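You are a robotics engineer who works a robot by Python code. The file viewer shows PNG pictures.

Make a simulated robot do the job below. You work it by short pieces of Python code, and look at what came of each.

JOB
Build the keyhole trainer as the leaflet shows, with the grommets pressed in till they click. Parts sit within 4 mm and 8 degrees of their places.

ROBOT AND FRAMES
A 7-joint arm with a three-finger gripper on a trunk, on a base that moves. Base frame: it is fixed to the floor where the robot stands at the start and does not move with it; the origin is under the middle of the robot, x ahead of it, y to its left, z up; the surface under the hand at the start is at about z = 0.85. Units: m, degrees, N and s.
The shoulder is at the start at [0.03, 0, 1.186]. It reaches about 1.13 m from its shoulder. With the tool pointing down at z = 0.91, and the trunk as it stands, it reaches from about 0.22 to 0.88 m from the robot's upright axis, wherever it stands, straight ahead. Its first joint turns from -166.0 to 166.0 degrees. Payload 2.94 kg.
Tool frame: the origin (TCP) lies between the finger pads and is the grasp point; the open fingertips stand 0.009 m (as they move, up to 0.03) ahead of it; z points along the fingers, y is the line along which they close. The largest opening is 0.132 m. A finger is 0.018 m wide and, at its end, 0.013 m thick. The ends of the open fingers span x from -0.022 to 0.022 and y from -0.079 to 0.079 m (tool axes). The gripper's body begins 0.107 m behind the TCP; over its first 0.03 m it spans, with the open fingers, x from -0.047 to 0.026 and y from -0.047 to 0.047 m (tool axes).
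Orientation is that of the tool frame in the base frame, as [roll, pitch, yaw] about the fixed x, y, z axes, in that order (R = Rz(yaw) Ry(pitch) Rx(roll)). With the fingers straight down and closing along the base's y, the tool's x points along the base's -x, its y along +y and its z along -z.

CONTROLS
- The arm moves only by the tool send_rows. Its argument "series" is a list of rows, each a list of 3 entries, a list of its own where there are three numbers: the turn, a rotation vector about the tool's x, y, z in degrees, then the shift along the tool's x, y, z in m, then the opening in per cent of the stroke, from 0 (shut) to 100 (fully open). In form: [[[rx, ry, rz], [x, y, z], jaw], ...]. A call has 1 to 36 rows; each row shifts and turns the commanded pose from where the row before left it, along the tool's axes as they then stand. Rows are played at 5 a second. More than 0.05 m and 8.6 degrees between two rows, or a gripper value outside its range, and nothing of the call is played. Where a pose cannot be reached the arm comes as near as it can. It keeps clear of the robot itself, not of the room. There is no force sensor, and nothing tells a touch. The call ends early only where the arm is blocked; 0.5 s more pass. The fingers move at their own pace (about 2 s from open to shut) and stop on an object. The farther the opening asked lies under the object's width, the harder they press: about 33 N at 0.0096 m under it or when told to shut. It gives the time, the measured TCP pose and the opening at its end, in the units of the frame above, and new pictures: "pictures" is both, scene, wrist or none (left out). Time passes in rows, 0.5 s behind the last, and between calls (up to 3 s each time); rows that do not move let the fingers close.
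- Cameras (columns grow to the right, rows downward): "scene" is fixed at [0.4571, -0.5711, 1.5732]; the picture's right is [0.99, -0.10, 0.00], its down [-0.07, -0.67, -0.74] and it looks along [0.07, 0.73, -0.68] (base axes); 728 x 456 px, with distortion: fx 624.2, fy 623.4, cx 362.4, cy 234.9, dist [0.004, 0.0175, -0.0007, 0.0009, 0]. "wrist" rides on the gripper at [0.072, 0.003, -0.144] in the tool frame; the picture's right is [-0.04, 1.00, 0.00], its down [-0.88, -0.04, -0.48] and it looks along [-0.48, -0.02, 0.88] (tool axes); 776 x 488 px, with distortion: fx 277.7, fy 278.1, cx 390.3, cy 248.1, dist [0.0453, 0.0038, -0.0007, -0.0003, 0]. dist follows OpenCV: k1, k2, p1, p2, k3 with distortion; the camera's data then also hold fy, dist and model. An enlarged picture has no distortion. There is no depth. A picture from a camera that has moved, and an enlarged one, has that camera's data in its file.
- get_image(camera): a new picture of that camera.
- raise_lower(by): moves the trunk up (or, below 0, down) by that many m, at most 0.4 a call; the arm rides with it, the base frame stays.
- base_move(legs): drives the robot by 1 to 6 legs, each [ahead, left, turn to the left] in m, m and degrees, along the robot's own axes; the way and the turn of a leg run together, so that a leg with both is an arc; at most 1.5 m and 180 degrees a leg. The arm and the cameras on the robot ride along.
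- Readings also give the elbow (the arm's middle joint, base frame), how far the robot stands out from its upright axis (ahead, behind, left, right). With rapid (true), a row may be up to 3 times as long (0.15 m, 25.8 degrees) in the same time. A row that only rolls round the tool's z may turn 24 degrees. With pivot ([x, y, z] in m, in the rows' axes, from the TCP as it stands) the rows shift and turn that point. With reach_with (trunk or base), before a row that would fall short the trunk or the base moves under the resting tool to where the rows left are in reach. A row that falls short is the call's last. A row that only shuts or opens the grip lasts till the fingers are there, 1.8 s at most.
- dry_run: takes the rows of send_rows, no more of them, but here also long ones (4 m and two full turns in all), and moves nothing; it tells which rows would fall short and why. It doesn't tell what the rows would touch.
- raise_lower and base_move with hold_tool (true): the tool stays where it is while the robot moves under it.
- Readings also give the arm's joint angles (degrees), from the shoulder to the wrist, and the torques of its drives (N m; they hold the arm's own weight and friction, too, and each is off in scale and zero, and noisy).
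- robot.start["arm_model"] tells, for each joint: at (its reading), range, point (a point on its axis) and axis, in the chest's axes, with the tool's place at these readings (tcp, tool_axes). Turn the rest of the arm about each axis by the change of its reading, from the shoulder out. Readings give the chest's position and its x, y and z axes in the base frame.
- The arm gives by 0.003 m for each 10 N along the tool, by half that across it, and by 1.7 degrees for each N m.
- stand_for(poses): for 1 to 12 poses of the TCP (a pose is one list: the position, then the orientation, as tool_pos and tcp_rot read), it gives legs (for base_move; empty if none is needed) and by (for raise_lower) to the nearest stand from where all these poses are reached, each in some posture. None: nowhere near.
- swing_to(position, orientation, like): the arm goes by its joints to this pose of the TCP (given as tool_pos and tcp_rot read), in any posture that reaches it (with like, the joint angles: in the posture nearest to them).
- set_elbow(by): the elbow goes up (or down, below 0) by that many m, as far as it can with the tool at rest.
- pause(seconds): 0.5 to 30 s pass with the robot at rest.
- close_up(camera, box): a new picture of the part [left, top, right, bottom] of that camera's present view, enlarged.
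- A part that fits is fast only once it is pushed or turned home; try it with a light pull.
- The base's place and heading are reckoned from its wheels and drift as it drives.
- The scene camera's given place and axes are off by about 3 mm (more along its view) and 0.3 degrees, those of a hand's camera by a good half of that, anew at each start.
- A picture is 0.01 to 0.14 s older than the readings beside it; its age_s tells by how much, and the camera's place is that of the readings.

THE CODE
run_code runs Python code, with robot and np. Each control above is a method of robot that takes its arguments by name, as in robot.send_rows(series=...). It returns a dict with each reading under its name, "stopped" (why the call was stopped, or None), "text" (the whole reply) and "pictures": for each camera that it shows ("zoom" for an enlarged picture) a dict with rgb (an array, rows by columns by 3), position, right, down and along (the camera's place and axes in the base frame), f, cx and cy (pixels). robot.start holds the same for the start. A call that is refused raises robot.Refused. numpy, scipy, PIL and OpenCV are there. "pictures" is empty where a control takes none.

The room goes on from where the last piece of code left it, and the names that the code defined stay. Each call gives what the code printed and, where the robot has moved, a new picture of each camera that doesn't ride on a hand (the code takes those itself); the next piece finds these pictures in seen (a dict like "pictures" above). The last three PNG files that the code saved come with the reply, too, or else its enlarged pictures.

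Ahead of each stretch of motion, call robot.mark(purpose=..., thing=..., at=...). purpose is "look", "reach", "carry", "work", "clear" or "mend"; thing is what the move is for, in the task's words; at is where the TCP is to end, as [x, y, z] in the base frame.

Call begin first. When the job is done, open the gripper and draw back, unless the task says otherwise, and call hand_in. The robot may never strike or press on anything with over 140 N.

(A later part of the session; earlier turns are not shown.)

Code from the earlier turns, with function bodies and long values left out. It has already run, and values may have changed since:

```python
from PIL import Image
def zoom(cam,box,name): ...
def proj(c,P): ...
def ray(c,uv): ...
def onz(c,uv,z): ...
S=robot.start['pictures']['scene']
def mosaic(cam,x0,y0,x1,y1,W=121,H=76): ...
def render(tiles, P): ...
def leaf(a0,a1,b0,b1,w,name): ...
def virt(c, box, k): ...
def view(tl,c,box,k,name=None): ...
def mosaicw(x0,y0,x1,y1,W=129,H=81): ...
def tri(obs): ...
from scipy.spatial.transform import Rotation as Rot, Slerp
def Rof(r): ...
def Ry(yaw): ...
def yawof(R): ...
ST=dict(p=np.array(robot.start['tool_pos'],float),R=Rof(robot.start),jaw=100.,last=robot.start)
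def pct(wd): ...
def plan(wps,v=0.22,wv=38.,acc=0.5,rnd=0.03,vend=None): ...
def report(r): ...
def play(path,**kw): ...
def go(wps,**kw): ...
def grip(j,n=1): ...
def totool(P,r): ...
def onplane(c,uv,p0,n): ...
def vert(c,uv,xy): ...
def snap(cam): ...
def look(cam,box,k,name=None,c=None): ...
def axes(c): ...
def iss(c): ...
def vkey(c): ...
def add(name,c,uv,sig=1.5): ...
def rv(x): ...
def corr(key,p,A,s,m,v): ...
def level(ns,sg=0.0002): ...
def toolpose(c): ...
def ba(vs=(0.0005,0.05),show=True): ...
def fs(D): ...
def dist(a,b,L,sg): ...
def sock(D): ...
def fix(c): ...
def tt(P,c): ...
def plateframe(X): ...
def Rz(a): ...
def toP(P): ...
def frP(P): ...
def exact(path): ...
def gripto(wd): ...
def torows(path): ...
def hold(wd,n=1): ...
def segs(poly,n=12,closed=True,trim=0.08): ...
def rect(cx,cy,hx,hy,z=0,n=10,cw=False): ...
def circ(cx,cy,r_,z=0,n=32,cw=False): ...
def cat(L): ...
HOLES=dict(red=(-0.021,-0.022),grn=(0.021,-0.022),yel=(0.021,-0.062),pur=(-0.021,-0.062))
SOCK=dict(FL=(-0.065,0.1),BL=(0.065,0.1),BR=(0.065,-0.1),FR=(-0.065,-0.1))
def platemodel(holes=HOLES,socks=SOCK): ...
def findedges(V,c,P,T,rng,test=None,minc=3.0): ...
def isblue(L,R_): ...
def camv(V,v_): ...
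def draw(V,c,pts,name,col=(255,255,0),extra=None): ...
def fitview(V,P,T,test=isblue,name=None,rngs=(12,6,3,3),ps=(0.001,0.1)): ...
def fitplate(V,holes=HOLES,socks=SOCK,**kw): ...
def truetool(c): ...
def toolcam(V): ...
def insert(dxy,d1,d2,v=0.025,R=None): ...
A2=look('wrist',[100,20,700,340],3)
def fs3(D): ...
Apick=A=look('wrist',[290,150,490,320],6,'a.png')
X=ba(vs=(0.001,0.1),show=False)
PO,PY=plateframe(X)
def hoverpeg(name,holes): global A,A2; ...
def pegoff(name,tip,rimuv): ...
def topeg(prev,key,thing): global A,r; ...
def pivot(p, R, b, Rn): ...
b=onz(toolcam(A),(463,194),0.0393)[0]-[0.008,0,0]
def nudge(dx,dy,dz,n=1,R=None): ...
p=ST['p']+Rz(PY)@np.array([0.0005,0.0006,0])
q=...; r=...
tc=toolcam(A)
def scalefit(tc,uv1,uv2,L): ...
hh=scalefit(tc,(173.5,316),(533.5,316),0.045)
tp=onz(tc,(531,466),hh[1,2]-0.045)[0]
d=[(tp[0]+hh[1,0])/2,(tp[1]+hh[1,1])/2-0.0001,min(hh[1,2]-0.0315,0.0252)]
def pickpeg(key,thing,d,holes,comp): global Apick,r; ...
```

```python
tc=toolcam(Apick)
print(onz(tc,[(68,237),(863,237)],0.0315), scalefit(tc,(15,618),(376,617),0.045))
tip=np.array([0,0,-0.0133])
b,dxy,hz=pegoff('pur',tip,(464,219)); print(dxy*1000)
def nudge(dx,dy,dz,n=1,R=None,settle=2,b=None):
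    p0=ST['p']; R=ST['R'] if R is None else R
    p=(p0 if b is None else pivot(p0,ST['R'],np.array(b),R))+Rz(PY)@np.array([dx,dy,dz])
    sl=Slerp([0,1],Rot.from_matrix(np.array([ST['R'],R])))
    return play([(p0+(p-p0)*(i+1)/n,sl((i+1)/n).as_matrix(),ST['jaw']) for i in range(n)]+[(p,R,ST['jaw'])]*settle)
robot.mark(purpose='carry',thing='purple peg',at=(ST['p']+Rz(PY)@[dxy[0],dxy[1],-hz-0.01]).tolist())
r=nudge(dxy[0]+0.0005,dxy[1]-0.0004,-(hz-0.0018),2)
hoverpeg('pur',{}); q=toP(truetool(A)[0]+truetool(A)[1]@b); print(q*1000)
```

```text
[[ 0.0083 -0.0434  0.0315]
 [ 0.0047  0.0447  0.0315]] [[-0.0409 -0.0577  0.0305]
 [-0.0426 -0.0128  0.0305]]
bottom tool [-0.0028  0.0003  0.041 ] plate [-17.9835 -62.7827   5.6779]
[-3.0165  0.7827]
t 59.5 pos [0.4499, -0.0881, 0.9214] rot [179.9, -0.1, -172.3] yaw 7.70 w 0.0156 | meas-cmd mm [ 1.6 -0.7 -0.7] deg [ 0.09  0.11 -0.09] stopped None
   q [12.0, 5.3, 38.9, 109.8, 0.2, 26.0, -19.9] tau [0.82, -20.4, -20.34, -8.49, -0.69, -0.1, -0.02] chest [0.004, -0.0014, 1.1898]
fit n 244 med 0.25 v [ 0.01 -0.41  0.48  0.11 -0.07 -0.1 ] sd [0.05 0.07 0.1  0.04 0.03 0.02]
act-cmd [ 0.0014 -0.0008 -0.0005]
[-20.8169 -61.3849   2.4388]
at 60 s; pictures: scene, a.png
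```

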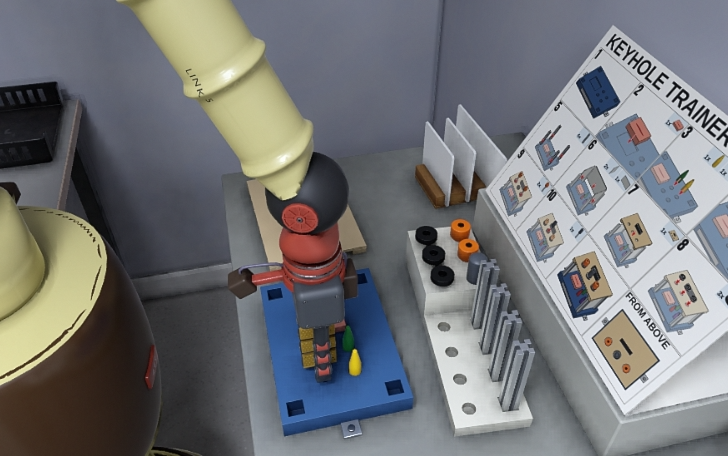

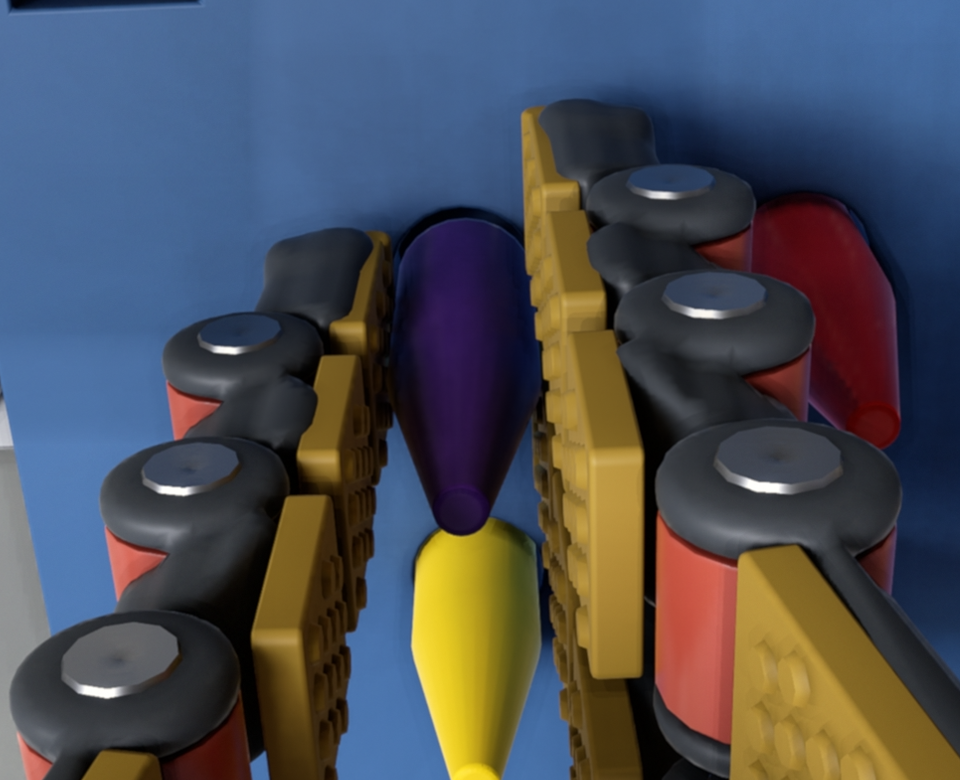

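```python
p=ST['p']+Rz(PY)@np.array([-0.0003,-0.0004,0])
r=play([(p-[0,0,0.001],ST['R'],ST['jaw']),(p-[0,0,0.0035],ST['R'],ST['jaw']),(p-[0,0,0.0065],ST['R'],ST['jaw'])])
hoverpeg('pur',{}); q=toP(truetool(A)[0]+truetool(A)[1]@b); print(q*1000)
if q[2]<-0.003 and r['joint torques'][2]<-17.8:
    r=nudge(0,0,-0.0098-q[2],2,settle=0); hoverpeg('pur',{}); q=toP(truetool(A)[0]+truetool(A)[1]@b); print(q*1000)
```

```text
t 60.7 pos [0.4491, -0.0867, 0.9134] rot [-180.0, -0.1, -172.3] yaw 7.70 w 0.0156 | meas-cmd mm [ 1.   1.1 -2.2] deg [-0.01  0.1  -0.09] stopped None
   q [12.0, 5.9, 39.3, 109.5, 0.2, 25.1, -19.9] tau [0.35, -20.35, -19.12, -8.14, -0.72, -0.11, 0.06] chest [0.0042, -0.0014, 1.1898]
fit n 248 med 0.28 v [-0.76  0.4   0.46  0.12 -0.2  -0.04] sd [0.05 0.07 0.09 0.04 0.03 0.02]
act-cmd [ 0.0019 -0.0005 -0.0009]
[-20.5986 -61.5285  -4.4002]
t 61.4 pos [0.4488, -0.088, 0.9081] rot [-180.0, 0.0, -172.3] yaw 7.70 w 0.0156 | meas-cmd mm [ 0.7 -0.2 -2.1] deg [-0.   -0.   -0.09] stopped None
   q [12.0, 6.4, 39.7, 109.4, 0.2, 24.4, -20.0] tau [0.62, -21.22, -18.35, -6.9, -0.77, 0.24, 0.05] chest [0.0045, -0.0014, 1.1898]
fit n 265 med 0.3 v [ 0.22 -0.42  0.89  0.14 -0.2   0.  ] sd [0.04 0.06 0.08 0.04 0.03 0.02]
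act-cmd [ 0.0019 -0.0007 -0.0008]
[-20.6118 -61.7871  -9.7664]
at 61 s; pictures: scene, a.png
```

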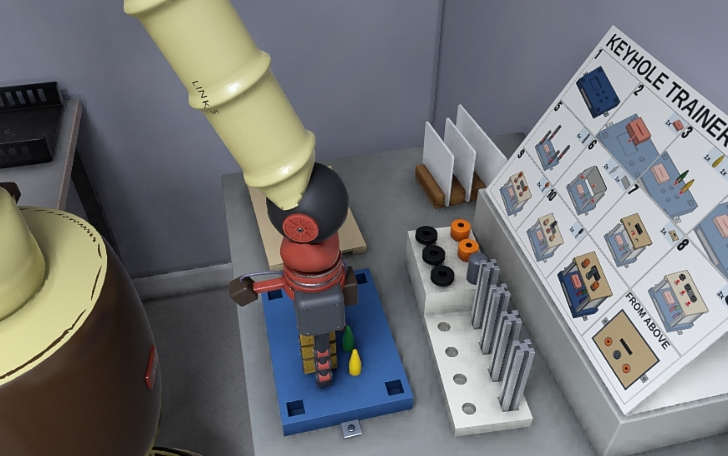

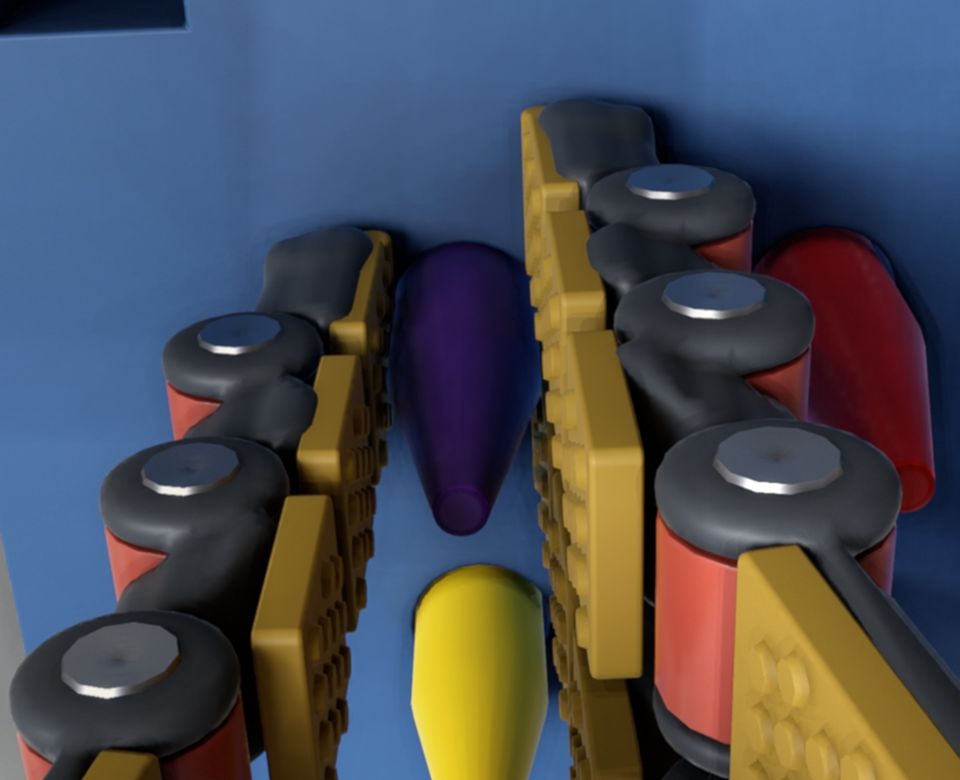

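```python
for k in('p1','p2','p3','p4'): print(k,X[k])
d=X['p1']-X['p4']; RY=np.degrees(np.arctan2(-d[0],d[1])); print(RY)
def settle():
    r=robot.pause(seconds=0.5); ST['last']=r; report(r); return r
p0=ST['p'].copy(); g=X['p4']
robot.mark(purpose='clear',thing='purple peg',at=(p0+[0,0,0.05]).tolist())
gripto(0.022)
tgt=np.array([g[0]-0.0015,g[1]+0.0003,0.9955])
robot.mark(purpose='reach',thing='post',at=tgt.tolist())
r=go([(p0+[0,0,0.035],None,None,0.15),(p0+[0,0,0.09],None,pct(0.029)),((0.60,-0.14,1.05),Ry(RY),None),((tgt[0],tgt[1],1.05),None,None,0.15),(tgt,None,None,0.07)],rnd=0.025)
A=look('wrist',[300,120,480,300],6,'a.png')
B=look('scene',[470,290,560,420],6,'b.png')
B2=look('scene',[280,270,400,400],6,'c.png')
```

```text
p1 [ 0.6803 -0.0124  0.9892]
p2 [ 0.6824 -0.0572  0.9889]
p3 [ 0.6845 -0.1024  0.9887]
p4 [ 0.6861 -0.1473  0.989 ]
2.4547056885984326
t 62.5 pos [0.4484, -0.088, 0.9077] rot [-180.0, -0.1, -172.3] yaw 7.70 w 0.0217 | meas-cmd mm [ 0.3 -0.2 -2.5] deg [-0.01  0.1  -0.09] stopped None
   q [12.0, 6.4, 39.7, 109.3, 0.1, 24.4, -19.9] tau [0.35, -20.65, -19.07, -8.33, -0.74, -0.29, 0.06] chest [0.0042, -0.0014, 1.1898]
t 66.6 pos [0.6862, -0.1482, 0.9937] rot [179.7, -0.2, -177.6] yaw 2.40 w 0.0284 | meas-cmd mm [ 1.6 -1.2 -1.8] deg [ 0.29  0.21 -0.06] stopped None
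   q [12.8, 29.7, 23.1, 74.9, 0.2, 52.2, -15.3] tau [-0.08, -33.33, -24.56, -12.62, -0.62, -0.26, 0.06] chest [0.0069, -0.0009, 1.1886]
at 67 s; pictures: scene, a.png, b.png, c.png
```

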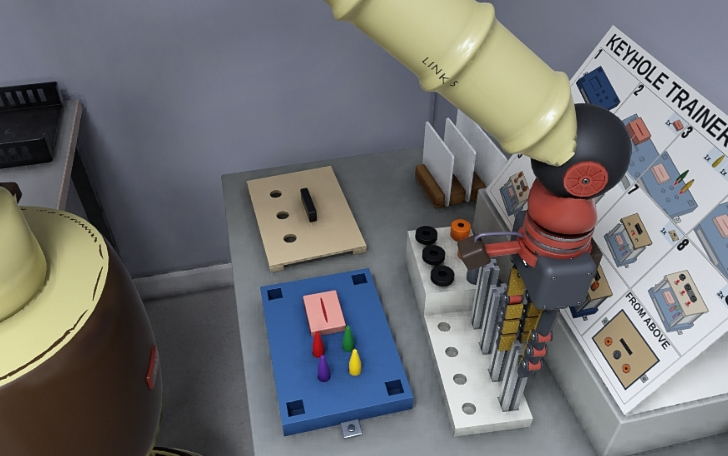

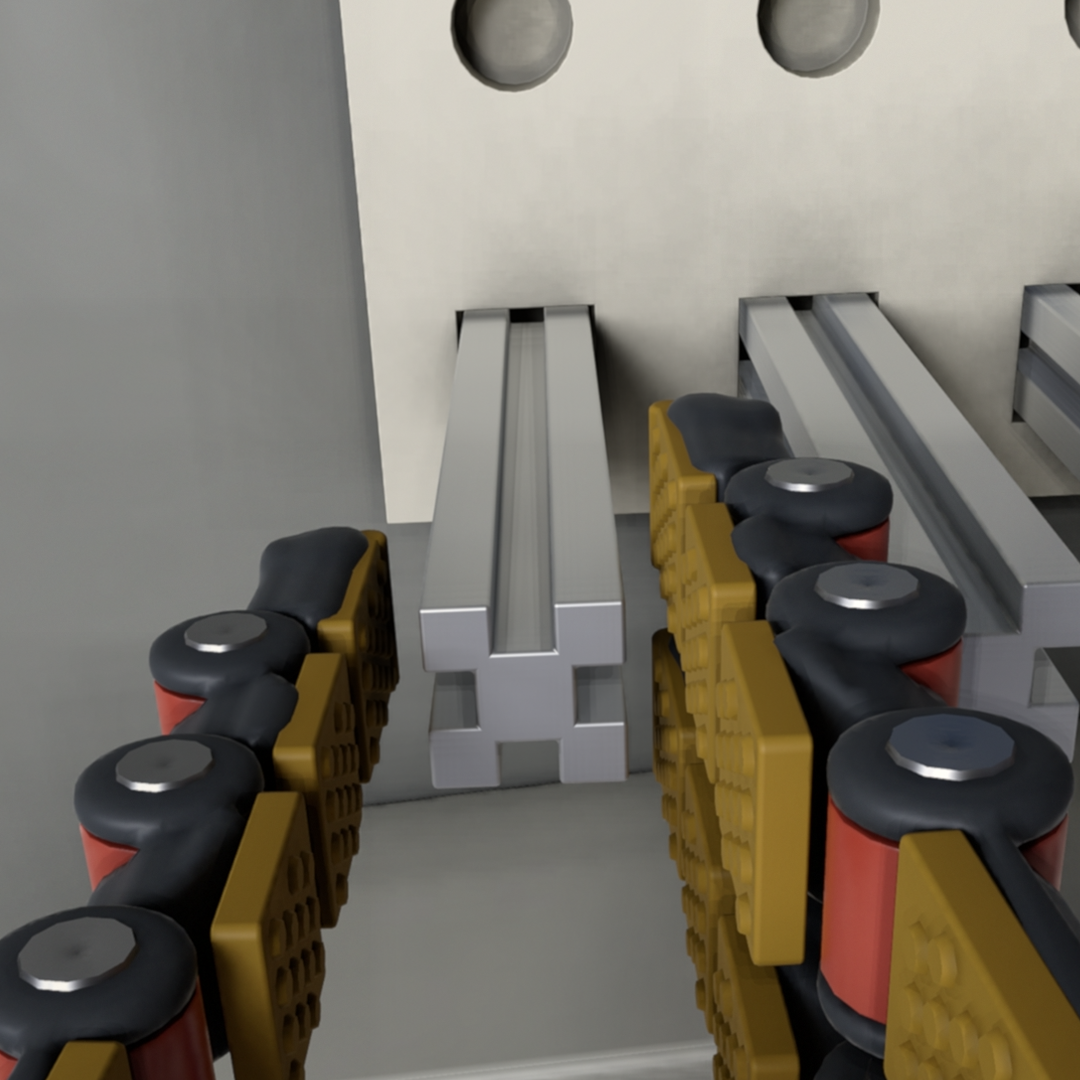

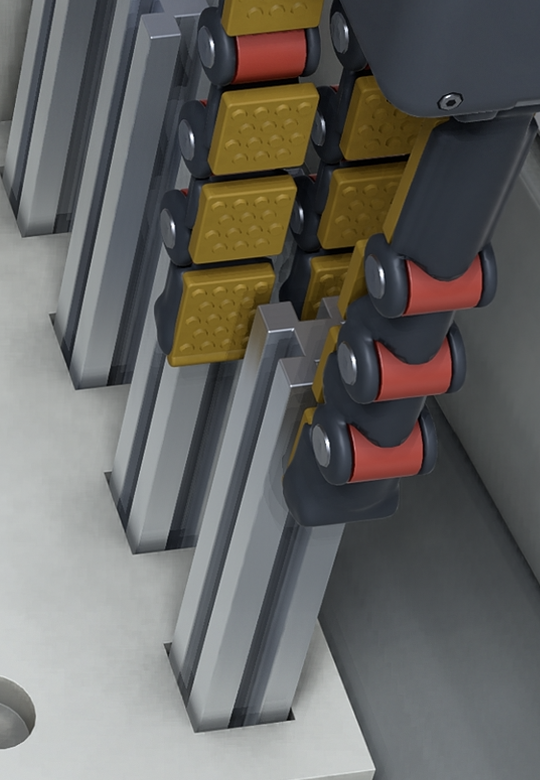

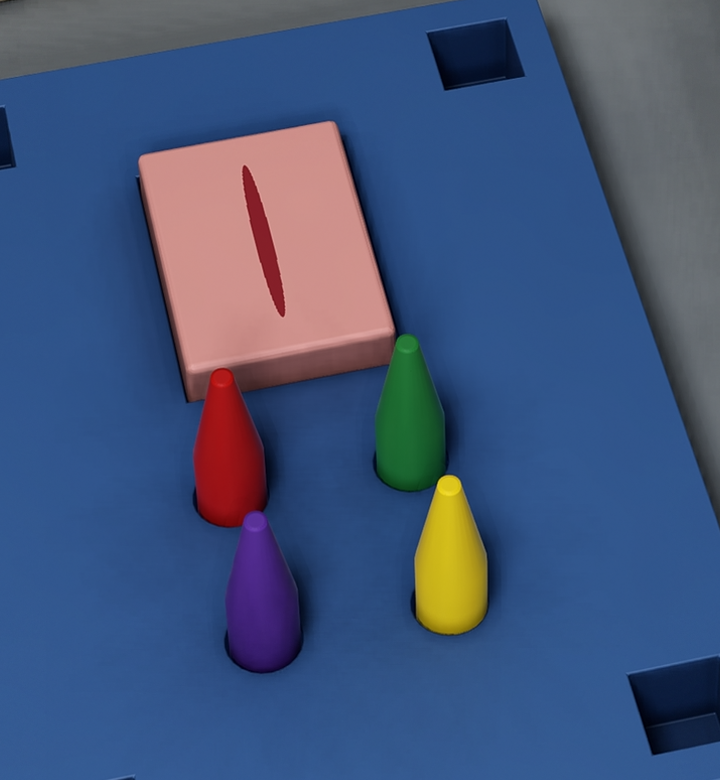

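```python
fB2=fix(B2)
for k,uv in dict(red=(222,377),grn=(407,343),pur=(255,520),yel=(449,484)).items(): print(k,toP(vert(fB2,uv,frP([*HOLES[k],0])[:2]))*1000)
tc=toolcam(A)
q=scalefit(tc,(420,611),(622,602),0.02); zt=q[0,2]
cs=onz(tc,[(420,611),(622,602),(627,781),(433,788)],zt); print(cs,cs.mean(0))
print(onz(tc,[(487,608),(555,605),(490,656),(556,653)],zt)*1000)
print(tt(X['p4'],A))
print(np.degrees(np.arctan2((cs[1]-cs[0]+cs[2]-cs[3])[0],(cs[1]-cs[0]+cs[2]-cs[3])[1])))
print(onz(tc,[(456,311),(595,304)],zt+0.1187)*1000)
```

```text
red [-20.6988 -22.0341  43.0225]
grn [ 21.0604 -22.0117  42.662 ]
pur [-20.8152 -62.0226  43.5634]
yel [ 21.4896 -62.1028  42.9827]
[[ 0.0075 -0.0096  0.0092]
 [ 0.0077  0.0104  0.0092]
 [-0.0125  0.0106  0.0092]
 [-0.0125 -0.0097  0.0092]] [-0.0025  0.0004  0.0092]
[[ 7.5808 -2.9148  9.214 ]
 [ 7.6238  3.8176  9.214 ]
 [ 2.3683 -2.9111  9.214 ]
 [ 2.4253  3.7219  9.214 ]]
[[-0.0012  0.0005  0.005 ]]
0.1970983674386453
[[  9.4687 -11.3164 127.914 ]
 [  9.6575  11.0904 127.914 ]]
at 67 s; pictures: none, as the robot has not moved
```

```python
def pickpost(key,d,comp,zh,via=None):
    global r,Apick
    p=ST['p']+ST['R']@np.array(d)
    robot.mark(purpose='reach',thing='post',at=p.tolist())
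    r=play([(p,ST['R'],ST['jaw']),(p,ST['R'],pct(0.0115))])
    Apick=look('wrist',[330,140,450,270],6,'c.png')
    assert 0.017<r['gripper_width']<0.0215
    p0=ST['p'].copy(); h=frP([*SOCK[key],0]); tgt=np.array([h[0]+comp[0],h[1]+comp[1],zh])
    robot.mark(purpose='carry',thing='post',at=tgt.tolist())
    wps=[(p0+[0,0,0.025],None,None,0.06),(np.r_[p0[:2],1.095],None,None)]+([(np.r_[via,1.10],None,None)] if via is not None else [])+[((tgt[0],tgt[1],1.095),Ry(PY),None),(tgt,None,None,0.1)]
    r=go(wps,rnd=0.025); settle()
def hoverpost(key,socks):
    global A,A2,B
    A=look('wrist',[330,140,450,270],6,'a.png')
    uv=proj(fix(S),frP([*SOCK[key],0]))[0]
    B=look('scene',[int(uv[0]-35),int(uv[1]-95),int(uv[0]+40),int(uv[1]+20)],6,'b.png')
    A2=look('wrist',[100,20,700,400],3)
    fitplate(A2,holes={},socks=socks); print('act-cmd',truetool(A)[0]-ST['p'])
pickpost('FR',[-0.001,0.0004,0.0005],(-0.002,0.0005),1.024)
hoverpost('FR',{k:SOCK[k] for k in('FL','BL','BR')})
```

```text
t 67.7 pos [0.6847, -0.1464, 0.9945] rot [179.8, -0.1, -177.6] yaw 2.40 w 0.0202 | meas-cmd mm [-0.9  0.2 -0.5] deg [ 0.2   0.11 -0.05] stopped None
   q [12.8, 29.7, 23.1, 74.9, 0.2, 52.1, -15.3] tau [0.63, -32.33, -24.74, -12.86, -0.71, -0.31, 0.06] chest [0.0067, -0.0009, 1.1886]
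t 71.4 pos [0.413, -0.1296, 1.0237] rot [179.8, 0.1, -172.3] yaw 7.70 w 0.0202 | meas-cmd mm [ 1.1  1.6 -0.3] deg [ 0.21 -0.07 -0.09] stopped None
   q [19.1, -6.8, 34.0, 114.6, 0.3, 38.2, -27.0] tau [0.23, -16.72, -19.64, -10.89, -0.64, -0.3, -0.01] chest [0.0031, 0.0005, 1.1888]
t 71.9 pos [0.4133, -0.1295, 1.0237] rot [179.8, 0.1, -172.3] yaw 7.70 w 0.0202 | meas-cmd mm [ 1.4  1.7 -0.3] deg [ 0.21 -0.07 -0.09] stopped None
   q [19.1, -6.8, 34.0, 114.5, 0.3, 38.2, -27.0] tau [0.73, -16.83, -20.06, -10.61, -0.7, -0.16, -0.02] chest [0.0031, 0.0005, 1.1887]
fit n 237 med 0.33 v [ 0.68  1.78 -0.5   0.1  -0.2   0.05] sd [0.19 0.21 0.22 0.06 0.06 0.03]
act-cmd [0.0017 0.0005 0.    ]
at 72 s; pictures: scene, c.png, a.png, b.png
```

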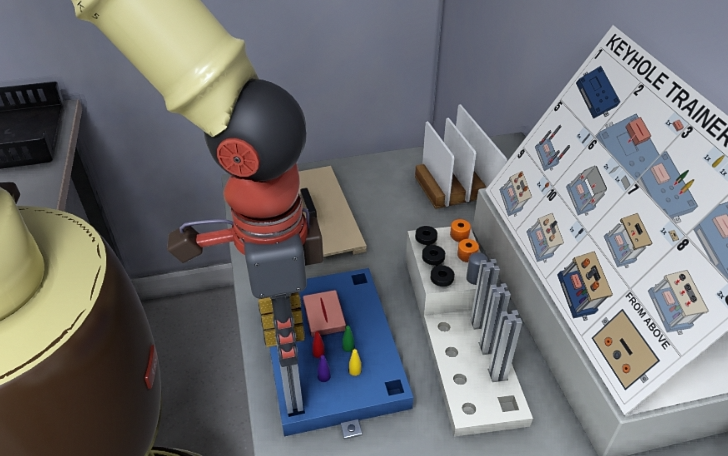

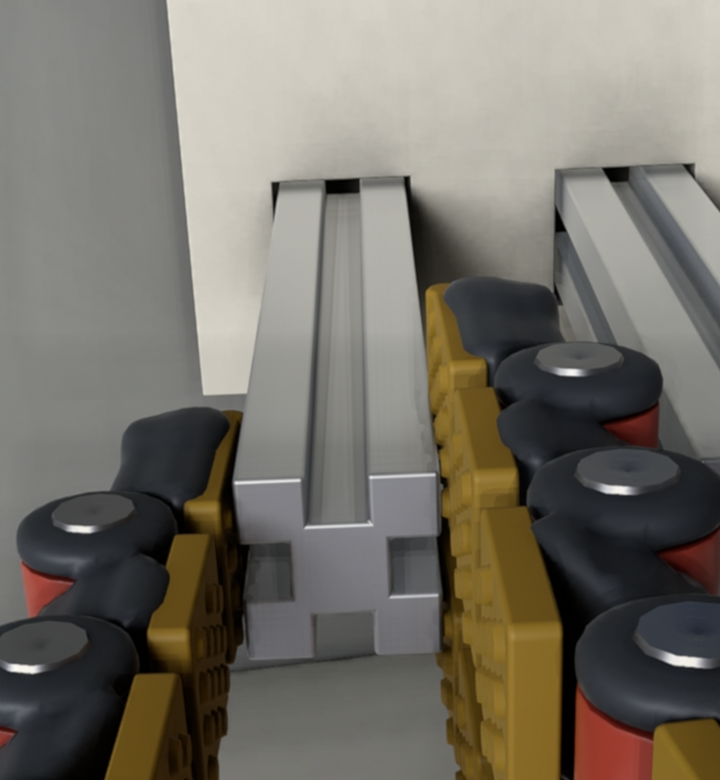

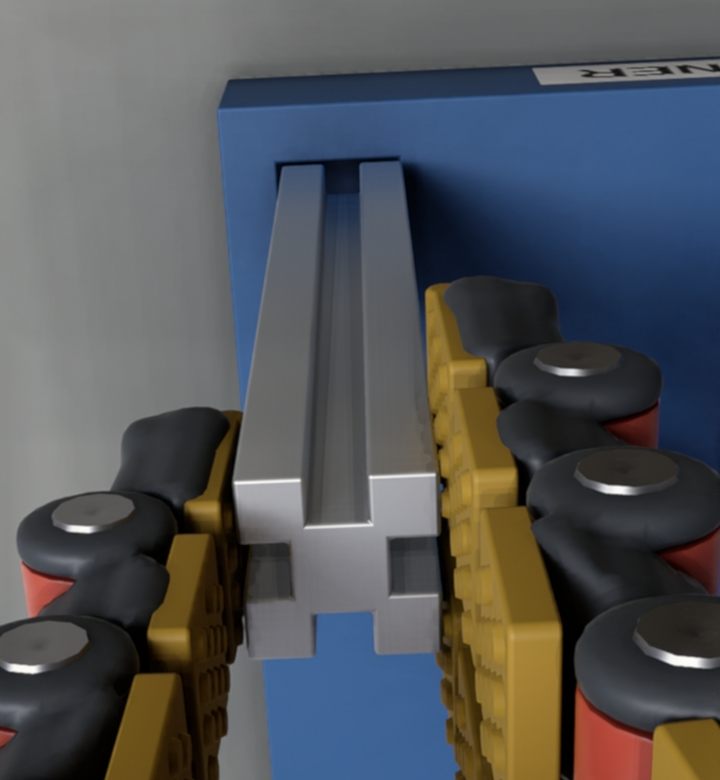

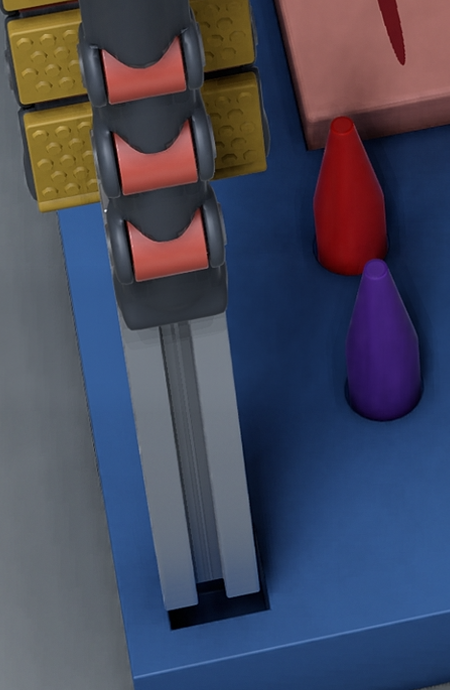

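```python
fA,fB=fix(A),fix(B)
pp,e1=tri([(fA,(282,166)),(fB,(165,609))]); ps,e2=tri([(fA,(275,163)),(fB,(170,630))]); print(toP(pp)*1000,toP(ps)*1000,e1,e2)
print('wrist post',toP(onz(fA,[(282,166),(402,162)],pp[2]))*1000,'sock',toP(onz(fA,[(275,163),(400,158)],PO[2]))*1000)
print('scene post',toP(onz(fB,[(165,609),(259,594)],pp[2]))*1000,'sock',toP(onz(fB,[(170,630),(270,610)],PO[2]))*1000)
print('tool',tt(pp,A), 'top',onz(toolcam(A),[(234,482),(436,473),(439,651),(247,659)],0.0052).mean(0))
print(toP(truetool(A)[0])*1000, Rz(PY).T@truetool(A)[1])
```

```text
[ -75.8963 -109.0452    5.8271] [ -75.399  -110.5508    0.1467] [0.1, 0.1] [0.2, 0.2]
wrist post [[ -75.8341 -109.0274    5.8271]
 [ -75.589   -88.9746    5.8271]] sock [[ -75.1291 -110.4915    0.    ]
 [ -75.0074  -89.1869    0.    ]]
scene post [[ -75.9561 -109.0711    5.8271]
 [ -56.3585 -110.1637    5.8271]] sock [[ -75.6272 -110.5576    0.    ]
 [ -54.5375 -110.7972    0.    ]]
tool [[ 0.0109 -0.0108  0.1399]] top [ 0.0005 -0.      0.0052]
[-65.1665 -98.9208 145.8039] [[-1.      0.0026  0.0011]
 [ 0.0026  1.      0.0046]
 [-0.0011  0.0046 -1.    ]]
at 72 s; pictures: none, as the robot has not moved
```

```python
PB=np.array([0.0009,-0.0008,0.1399])
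robot.mark(purpose='carry',thing='post',at=(ST['p']+[0.001,-0.001,-0.028]).tolist())
r=nudge(0.0009,-0.0008,-0.0042,2,settle=0)
hoverpost('FR',{k:SOCK[k] for k in('FL','BL','BR')}); print(toP(truetool(A)[0]+truetool(A)[1]@PB)*1000)
```

```text
t 72.6 pos [0.4145, -0.1327, 1.0199] rot [179.8, 0.1, -172.3] yaw 7.70 w 0.0202 | meas-cmd mm [ 1.6 -0.9  0.1] deg [ 0.21 -0.07 -0.09] stopped None
   q [19.3, -6.2, 34.2, 114.2, 0.4, 37.7, -27.3] tau [1.24, -17.36, -19.19, -11.43, -0.75, -0.14, 0.01] chest [0.0032, 0.0004, 1.1887]
fit n 243 med 0.27 v [ 0.24 -0.18  0.91  0.07 -0.1  -0.01] sd [0.18 0.2  0.22 0.06 0.05 0.03]
act-cmd [ 0.0022 -0.0009  0.0002]
[ -64.5409 -101.3656    1.9028]
at 73 s; pictures: scene, a.png, b.png
```

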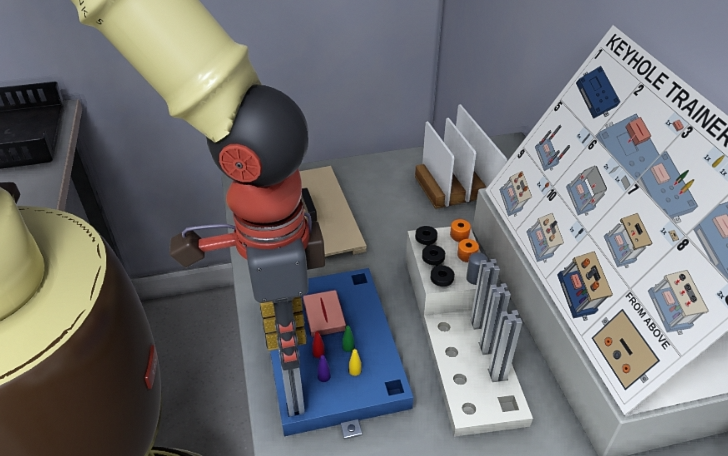

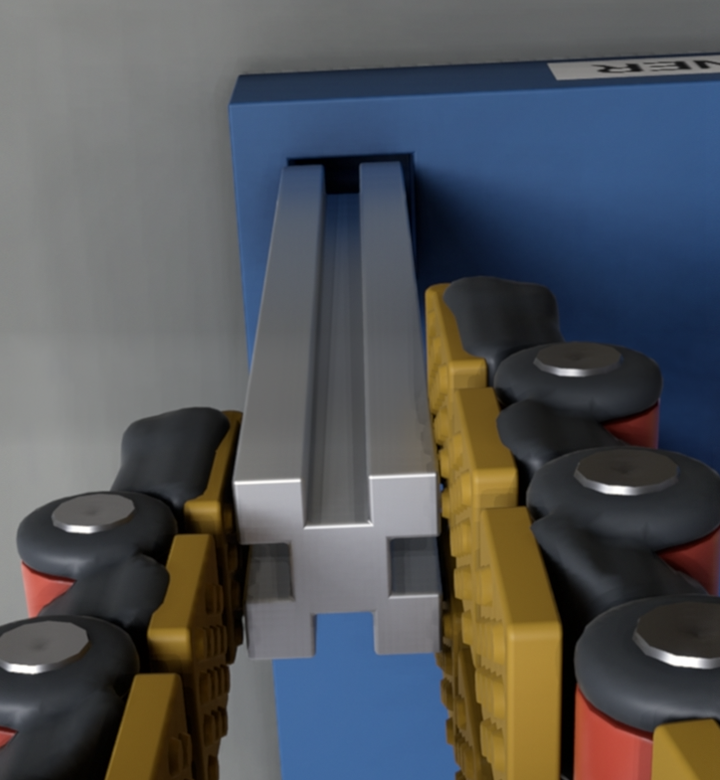

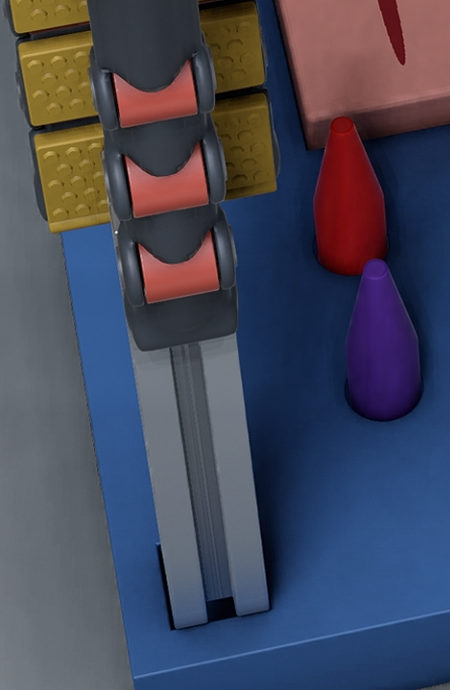

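```python
def postpos(key):
    q=toP(truetool(A)[0]+truetool(A)[1]@PB); e=q-[*SOCK[key],0]; print('foot err mm',np.round(e*1000,2)); return e
r=nudge(-0.0004,0.0013,-0.0008,1,settle=0)
hoverpost('FR',{k:SOCK[k] for k in('FL','BL','BR')}); e=postpos('FR')
if abs(e[:2]).max()<0.00045:
    r=nudge(-e[0]*0.5,-e[1]*0.5,-0.005,2,settle=0)
    hoverpost('FR',{k:SOCK[k] for k in('FL','BL','BR')}); e=postpos('FR')
```

```text
t 73.1 pos [0.4134, -0.1309, 1.0185] rot [179.8, 0.1, -172.3] yaw 7.70 w 0.0202 | meas-cmd mm [ 1.1 -0.3 -0.5] deg [ 0.21 -0.07 -0.09] stopped None
   q [19.3, -6.3, 34.3, 114.4, 0.3, 37.5, -27.2] tau [0.55, -17.8, -19.36, -10.89, -0.63, -0.28, -0.01] chest [0.0031, 0.0005, 1.1887]
fit n 244 med 0.29 v [-0.92 -0.33  1.35  0.1  -0.16  0.06] sd [0.18 0.2  0.22 0.06 0.05 0.03]
act-cmd [ 0.0014 -0.0018  0.0001]
foot err mm [-0.92 -0.87  1.03]
at 73 s; pictures: scene, a.png, b.png
```

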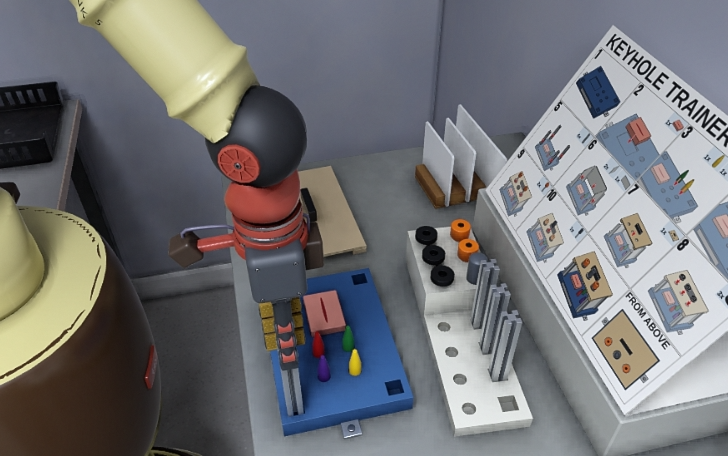

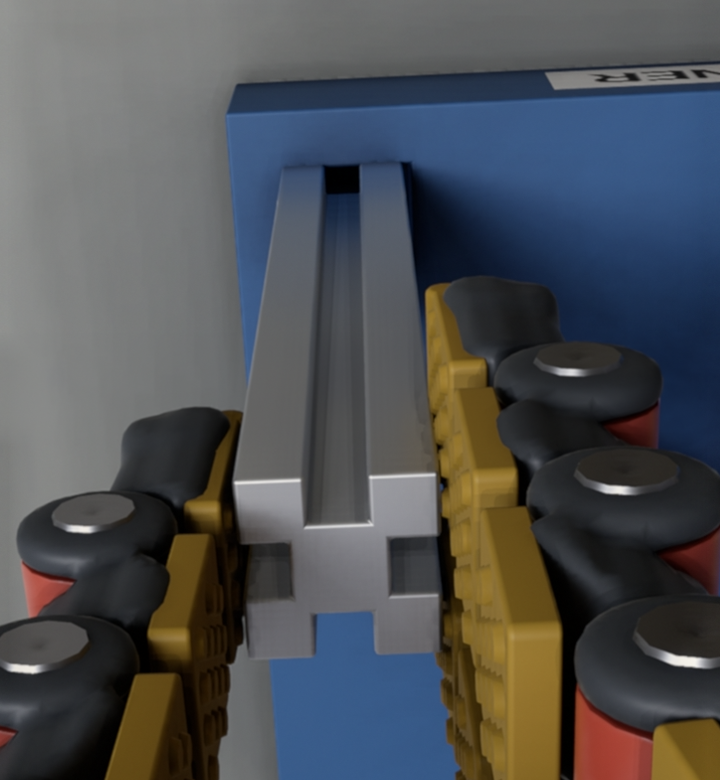

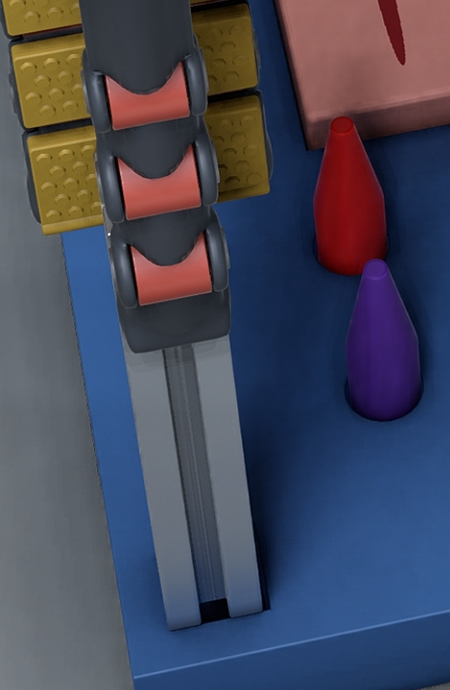

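```python
def quick(key,socks):
    global A,A2
    A=A2=look('wrist',[100,20,700,400],3)
    fitplate(A2,holes={},socks=socks); print('act-cmd',truetool(A)[0]-ST['p']); return postpos(key)
so={k:SOCK[k] for k in('FL','BL','BR')}
e=quick('FR',so)
settle(); e=quick('FR',so)
Image.fromarray(A2['rgb'][::2,::2]).save('a.png')
```

```text
fit n 244 med 0.28 v [-0.92 -0.33  1.36  0.09 -0.16  0.06] sd [0.18 0.2  0.22 0.06 0.05 0.03]
act-cmd [ 0.0014 -0.0018  0.0002]
foot err mm [-0.92 -0.87  1.04]
t 73.6 pos [0.4134, -0.1309, 1.0185] rot [179.8, 0.1, -172.3] yaw 7.70 w 0.0202 | meas-cmd mm [ 1.1 -0.3 -0.5] deg [ 0.21 -0.07 -0.09] stopped None
   q [19.3, -6.3, 34.3, 114.4, 0.3, 37.5, -27.2] tau [1.51, -16.85, -19.39, -11.33, -0.67, -0.14, -0.11] chest [0.0031, 0.0005, 1.1887]
fit n 242 med 0.29 v [-0.96 -0.32  1.3   0.09 -0.16  0.06] sd [0.18 0.2  0.22 0.06 0.05 0.03]
act-cmd [ 0.0015 -0.0018  0.0002]
foot err mm [-0.89 -0.86  1.07]
at 74 s; pictures: scene, a.png
```

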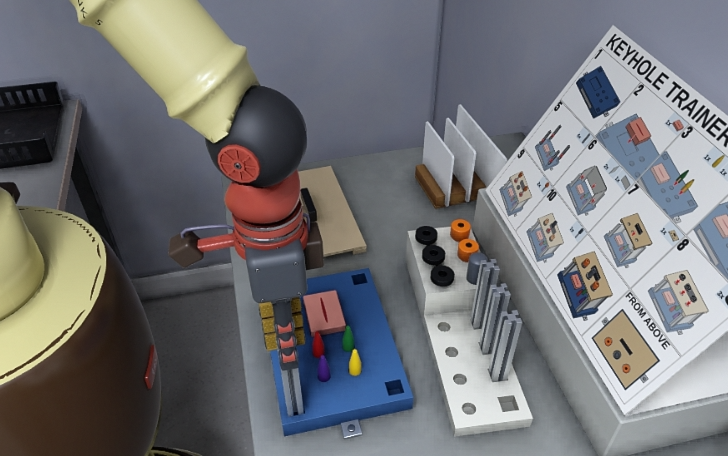

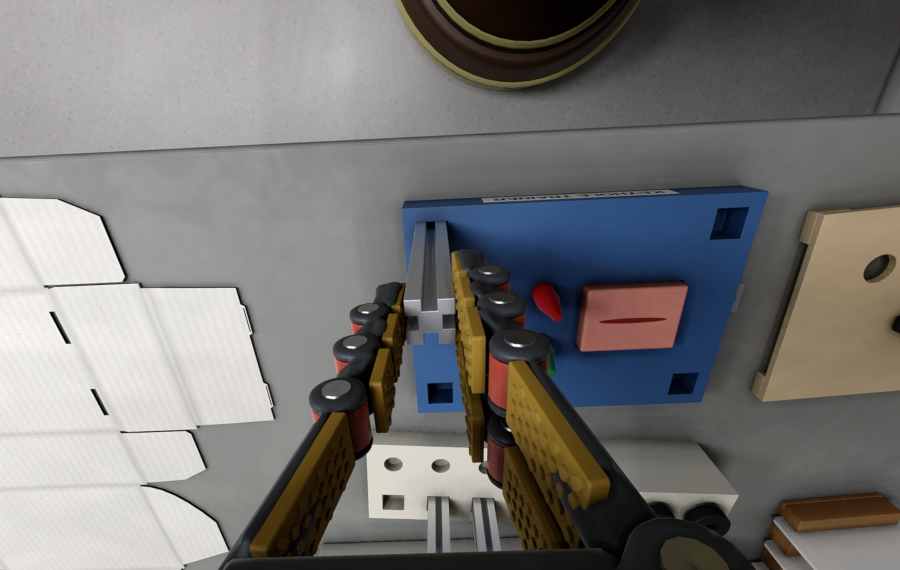

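```python
def lean(R,ax,ay):
    """top of the held part leans toward plate +x by ax and +y by ay degrees"""
    return rv(Rz(PY)@np.radians([-ay,ax,0]))@R
def footpath(b,steps,R0_=None):
    """steps: (dx,dy,dz in mm in the plate frame from the foot's commanded place now, lean x, lean y)"""
    R0_=ST['R'] if R0_ is None else R0_
    f0=ST['p']+ST['R']@b; out=[]
    for dx,dy,dz,ax,ay in steps:
        R=lean(R0_,ax,ay); out.append((f0+Rz(PY)@np.array([dx,dy,dz])/1000-R@b,R,ST['jaw']))
    return out
RUP=ST['R'].copy()
path=footpath(PB,[(-0.3,-0.3,0,1.5,1.5),(-0.3,-0.3,-2,1.5,1.5),(0.8,0.8,-2.3,1.5,1.5),(1.8,1.8,-2.7,1.5,1.5),(2.6,2.6,-3.5,1.5,1.5),(2.2,2.2,-5,1.5,1.5)])
robot.mark(purpose='carry',thing='post',at=(ST['p']+[0.001,0.001,-0.023]).tolist())
r=play(path)
hoverpost('FR',so); e=postpos('FR')
```

```text
t 75.2 pos [0.4179, -0.1245, 1.0177] rot [-178.2, -1.6, -172.4] yaw 7.65 w 0.0202 | meas-cmd mm [ 0.6 -0.5  3.8] deg [-0.31  0.06 -0.16] stopped None
   q [16.3, -5.4, 34.2, 113.5, -3.8, 38.3, -21.0] tau [0.99, -13.57, -16.13, -8.17, -0.34, -0.04, 0.04] chest [0.0022, 0.001, 1.1898]
fit n 221 med 0.3 v [ 1.38  0.17  0.6   0.03 -0.15 -0.03] sd [0.21 0.2  0.2  0.06 0.06 0.03]
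act-cmd [ 0.0021 -0.0004  0.0044]
foot err mm [1.82 1.16 0.29]
at 75 s; pictures: scene, a.png, b.png
```

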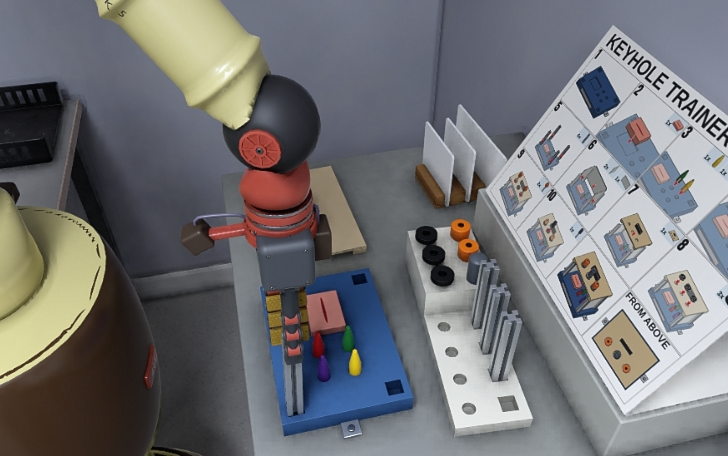

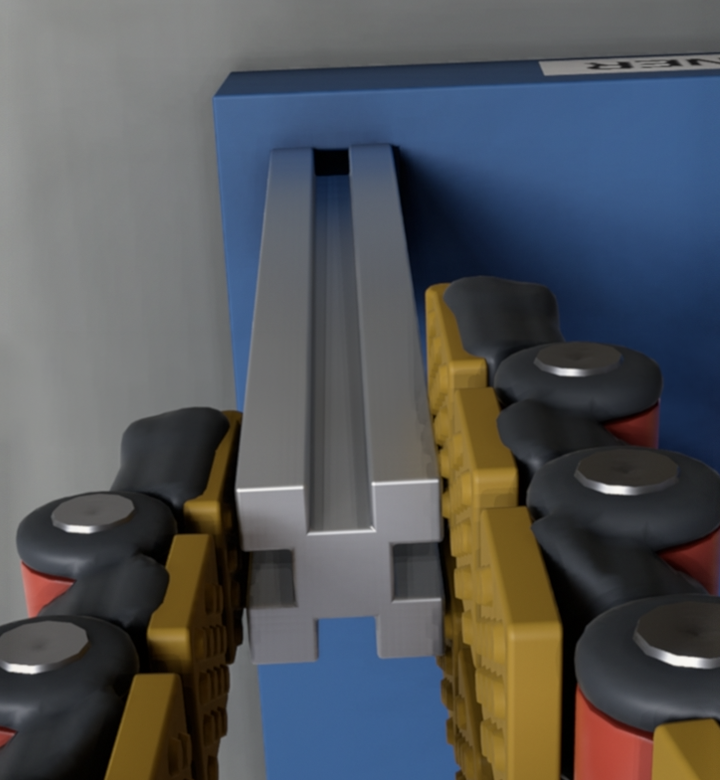

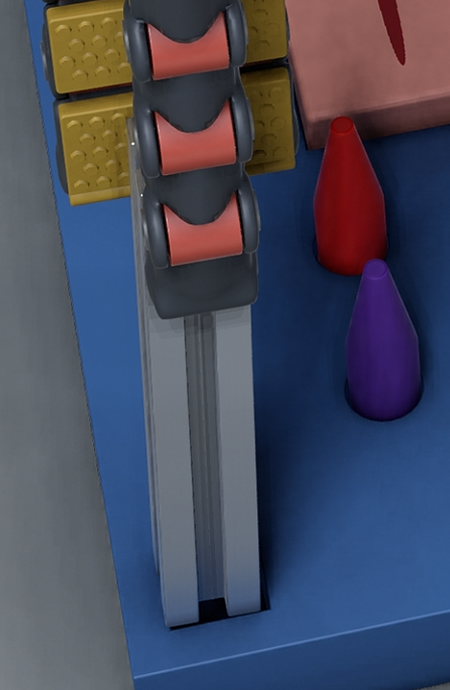

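```python
f0=ST['p']+ST['R']@PB
Rn=lean(RUP,-1.0,0)
PBn=PB+[0.0022,-0.0003,0]
ft=f0+Rz(PY)@np.array([-0.0015,-0.0012,0.0065])
robot.mark(purpose='mend',thing='post',at=(ft-Rn@PBn).tolist())
r=play([(ST['p']+[0,0,0.0062],ST['R'],ST['jaw']),(ft-Rn@PBn,Rn,pct(0.009)),(ft-Rn@PBn-[0,0,0.0002],Rn,pct(0.009))])
hoverpost('FR',so)
```

```text
t 76.1 pos [0.4136, -0.1286, 1.0187] rot [-179.8, 0.7, -172.4] yaw 7.60 w 0.0202 | meas-cmd mm [ 1.   0.6 -1.6] deg [-0.24  0.27 -0.19] stopped None
   q [18.9, -6.9, 34.4, 114.9, 0.5, 36.7, -26.9] tau [0.56, -16.92, -19.58, -11.07, -0.74, -0.14, 0.02] chest [0.0027, 0.0009, 1.1897]
fit n 245 med 0.29 v [ 0.26  0.28  0.89  0.12 -0.15 -0.07] sd [0.18 0.2  0.22 0.06 0.05 0.03]
act-cmd [ 0.0018 -0.0002 -0.0007]
at 76 s; pictures: scene, a.png, b.png
```

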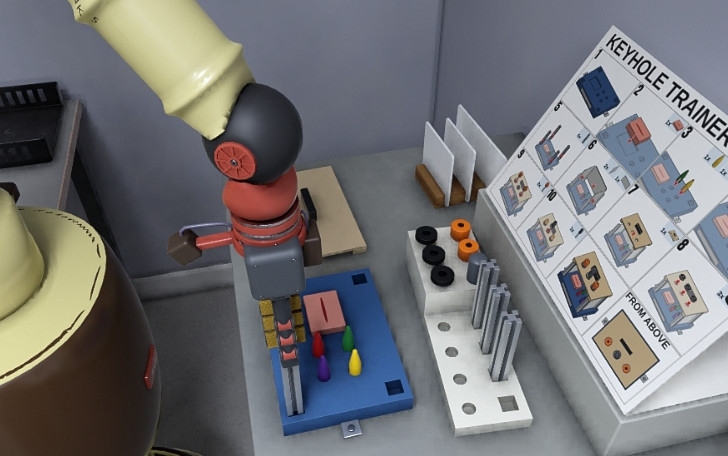

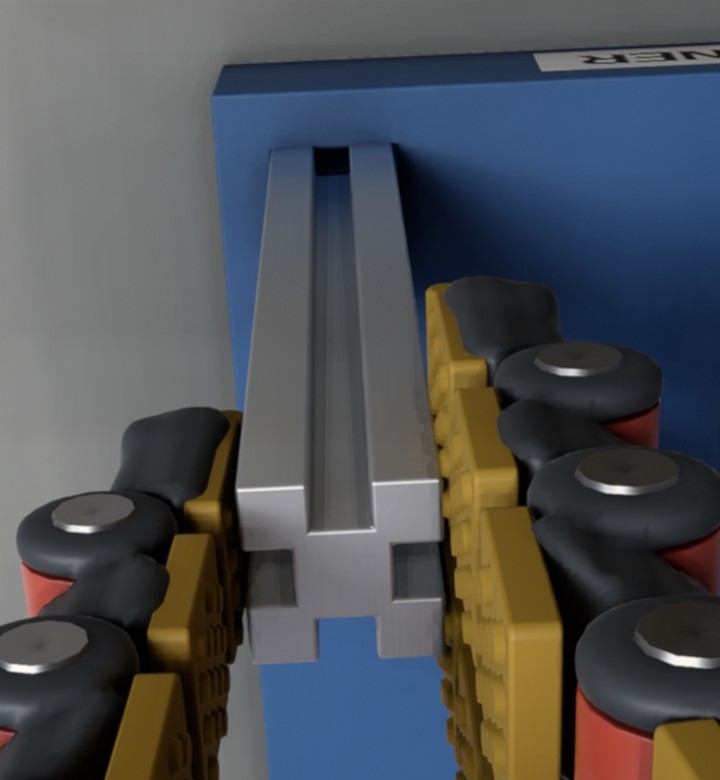

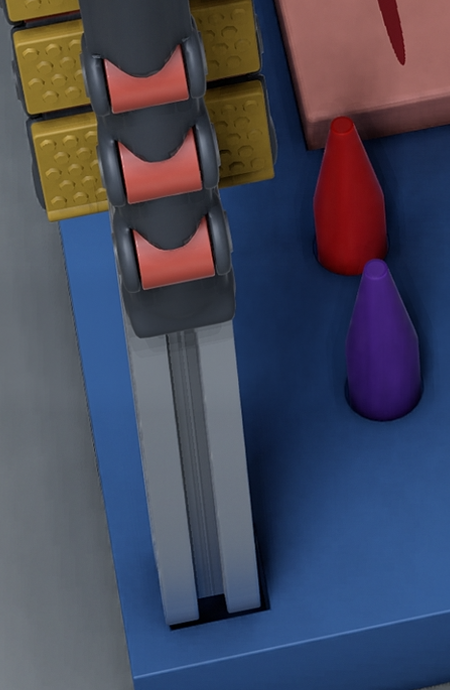

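```python
def footfit(key,wl,wr,sl,sr,top=None):
    """wl,wr: foot's front corners (-y,+y) in the wrist; sl,sr: foot's -y face corners (-x,+x) in the scene"""
    global PB
    fA,fB=fix(A),fix(B)
    pp,e1=tri([(fA,wl),(fB,sl)]); a=toP(onz(fA,[wl,wr],pp[2])); s=toP(onz(fB,[sl,sr],pp[2]))
    c=np.array([a[:,0].mean()+0.01,a[:,1].mean(),toP(pp)[2]])
    print('gap',e1,'wrist',np.round((c-[*SOCK[key],0])*1000,2),'scene x',round((s[:,0].mean()-SOCK[key][0])*1000,2),'widths',np.round(1000*(a[1,1]-a[0,1]),2),np.round(1000*(s[1,0]-s[0,0]),2),'yaw',np.degrees(np.arctan2(-(a[1]-a[0])[0],(a[1]-a[0])[1])).round(2))
    PB=tt(frP(c),A)[0]; print('PB',PB)
    if top is not None:
        t_=onz(toolcam(A),top,PB[2]-0.135).mean(0); ax=Rz(PY).T@truetool(A)[1]@(t_-PB); print('top',t_,'lean deg',np.degrees(ax[:2]/ax[2]))
footfit('FR',(271,151),(393,145),(164,626),(260,610),[(238,489),(438,479),(442,655),(253,663)])
print(toP(onz(fix(A),[(269,149),(398,143)],PO[2]))*1000)
```

```text
gap [0.6, 0.6] wrist [-0.67 -0.11  2.1 ] scene x -1.68 widths 20.26 20.07 yaw 0.23
PB [ 0.0035 -0.0022  0.1393]
top [0.0004 0.0003 0.0043] lean deg [0.5024 1.1041]
[[ -75.5034 -110.6872    0.    ]
 [ -75.5341  -89.1199    0.    ]]
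at 76 s; pictures: none, as the robot has not moved
```

```python
A=look('wrist',[365,150,410,180],18,'a.png')
B=look('scene',[280,395,312,422],24,'b.png')
A2=look('wrist',[100,20,700,400],3); fitplate(A2,holes={},socks=so)
```

```text
fit n 245 med 0.28 v [ 0.27  0.29  0.89  0.12 -0.14 -0.07] sd [0.18 0.2  0.22 0.06 0.05 0.03]
at 76 s; pictures: a.png, b.png
```

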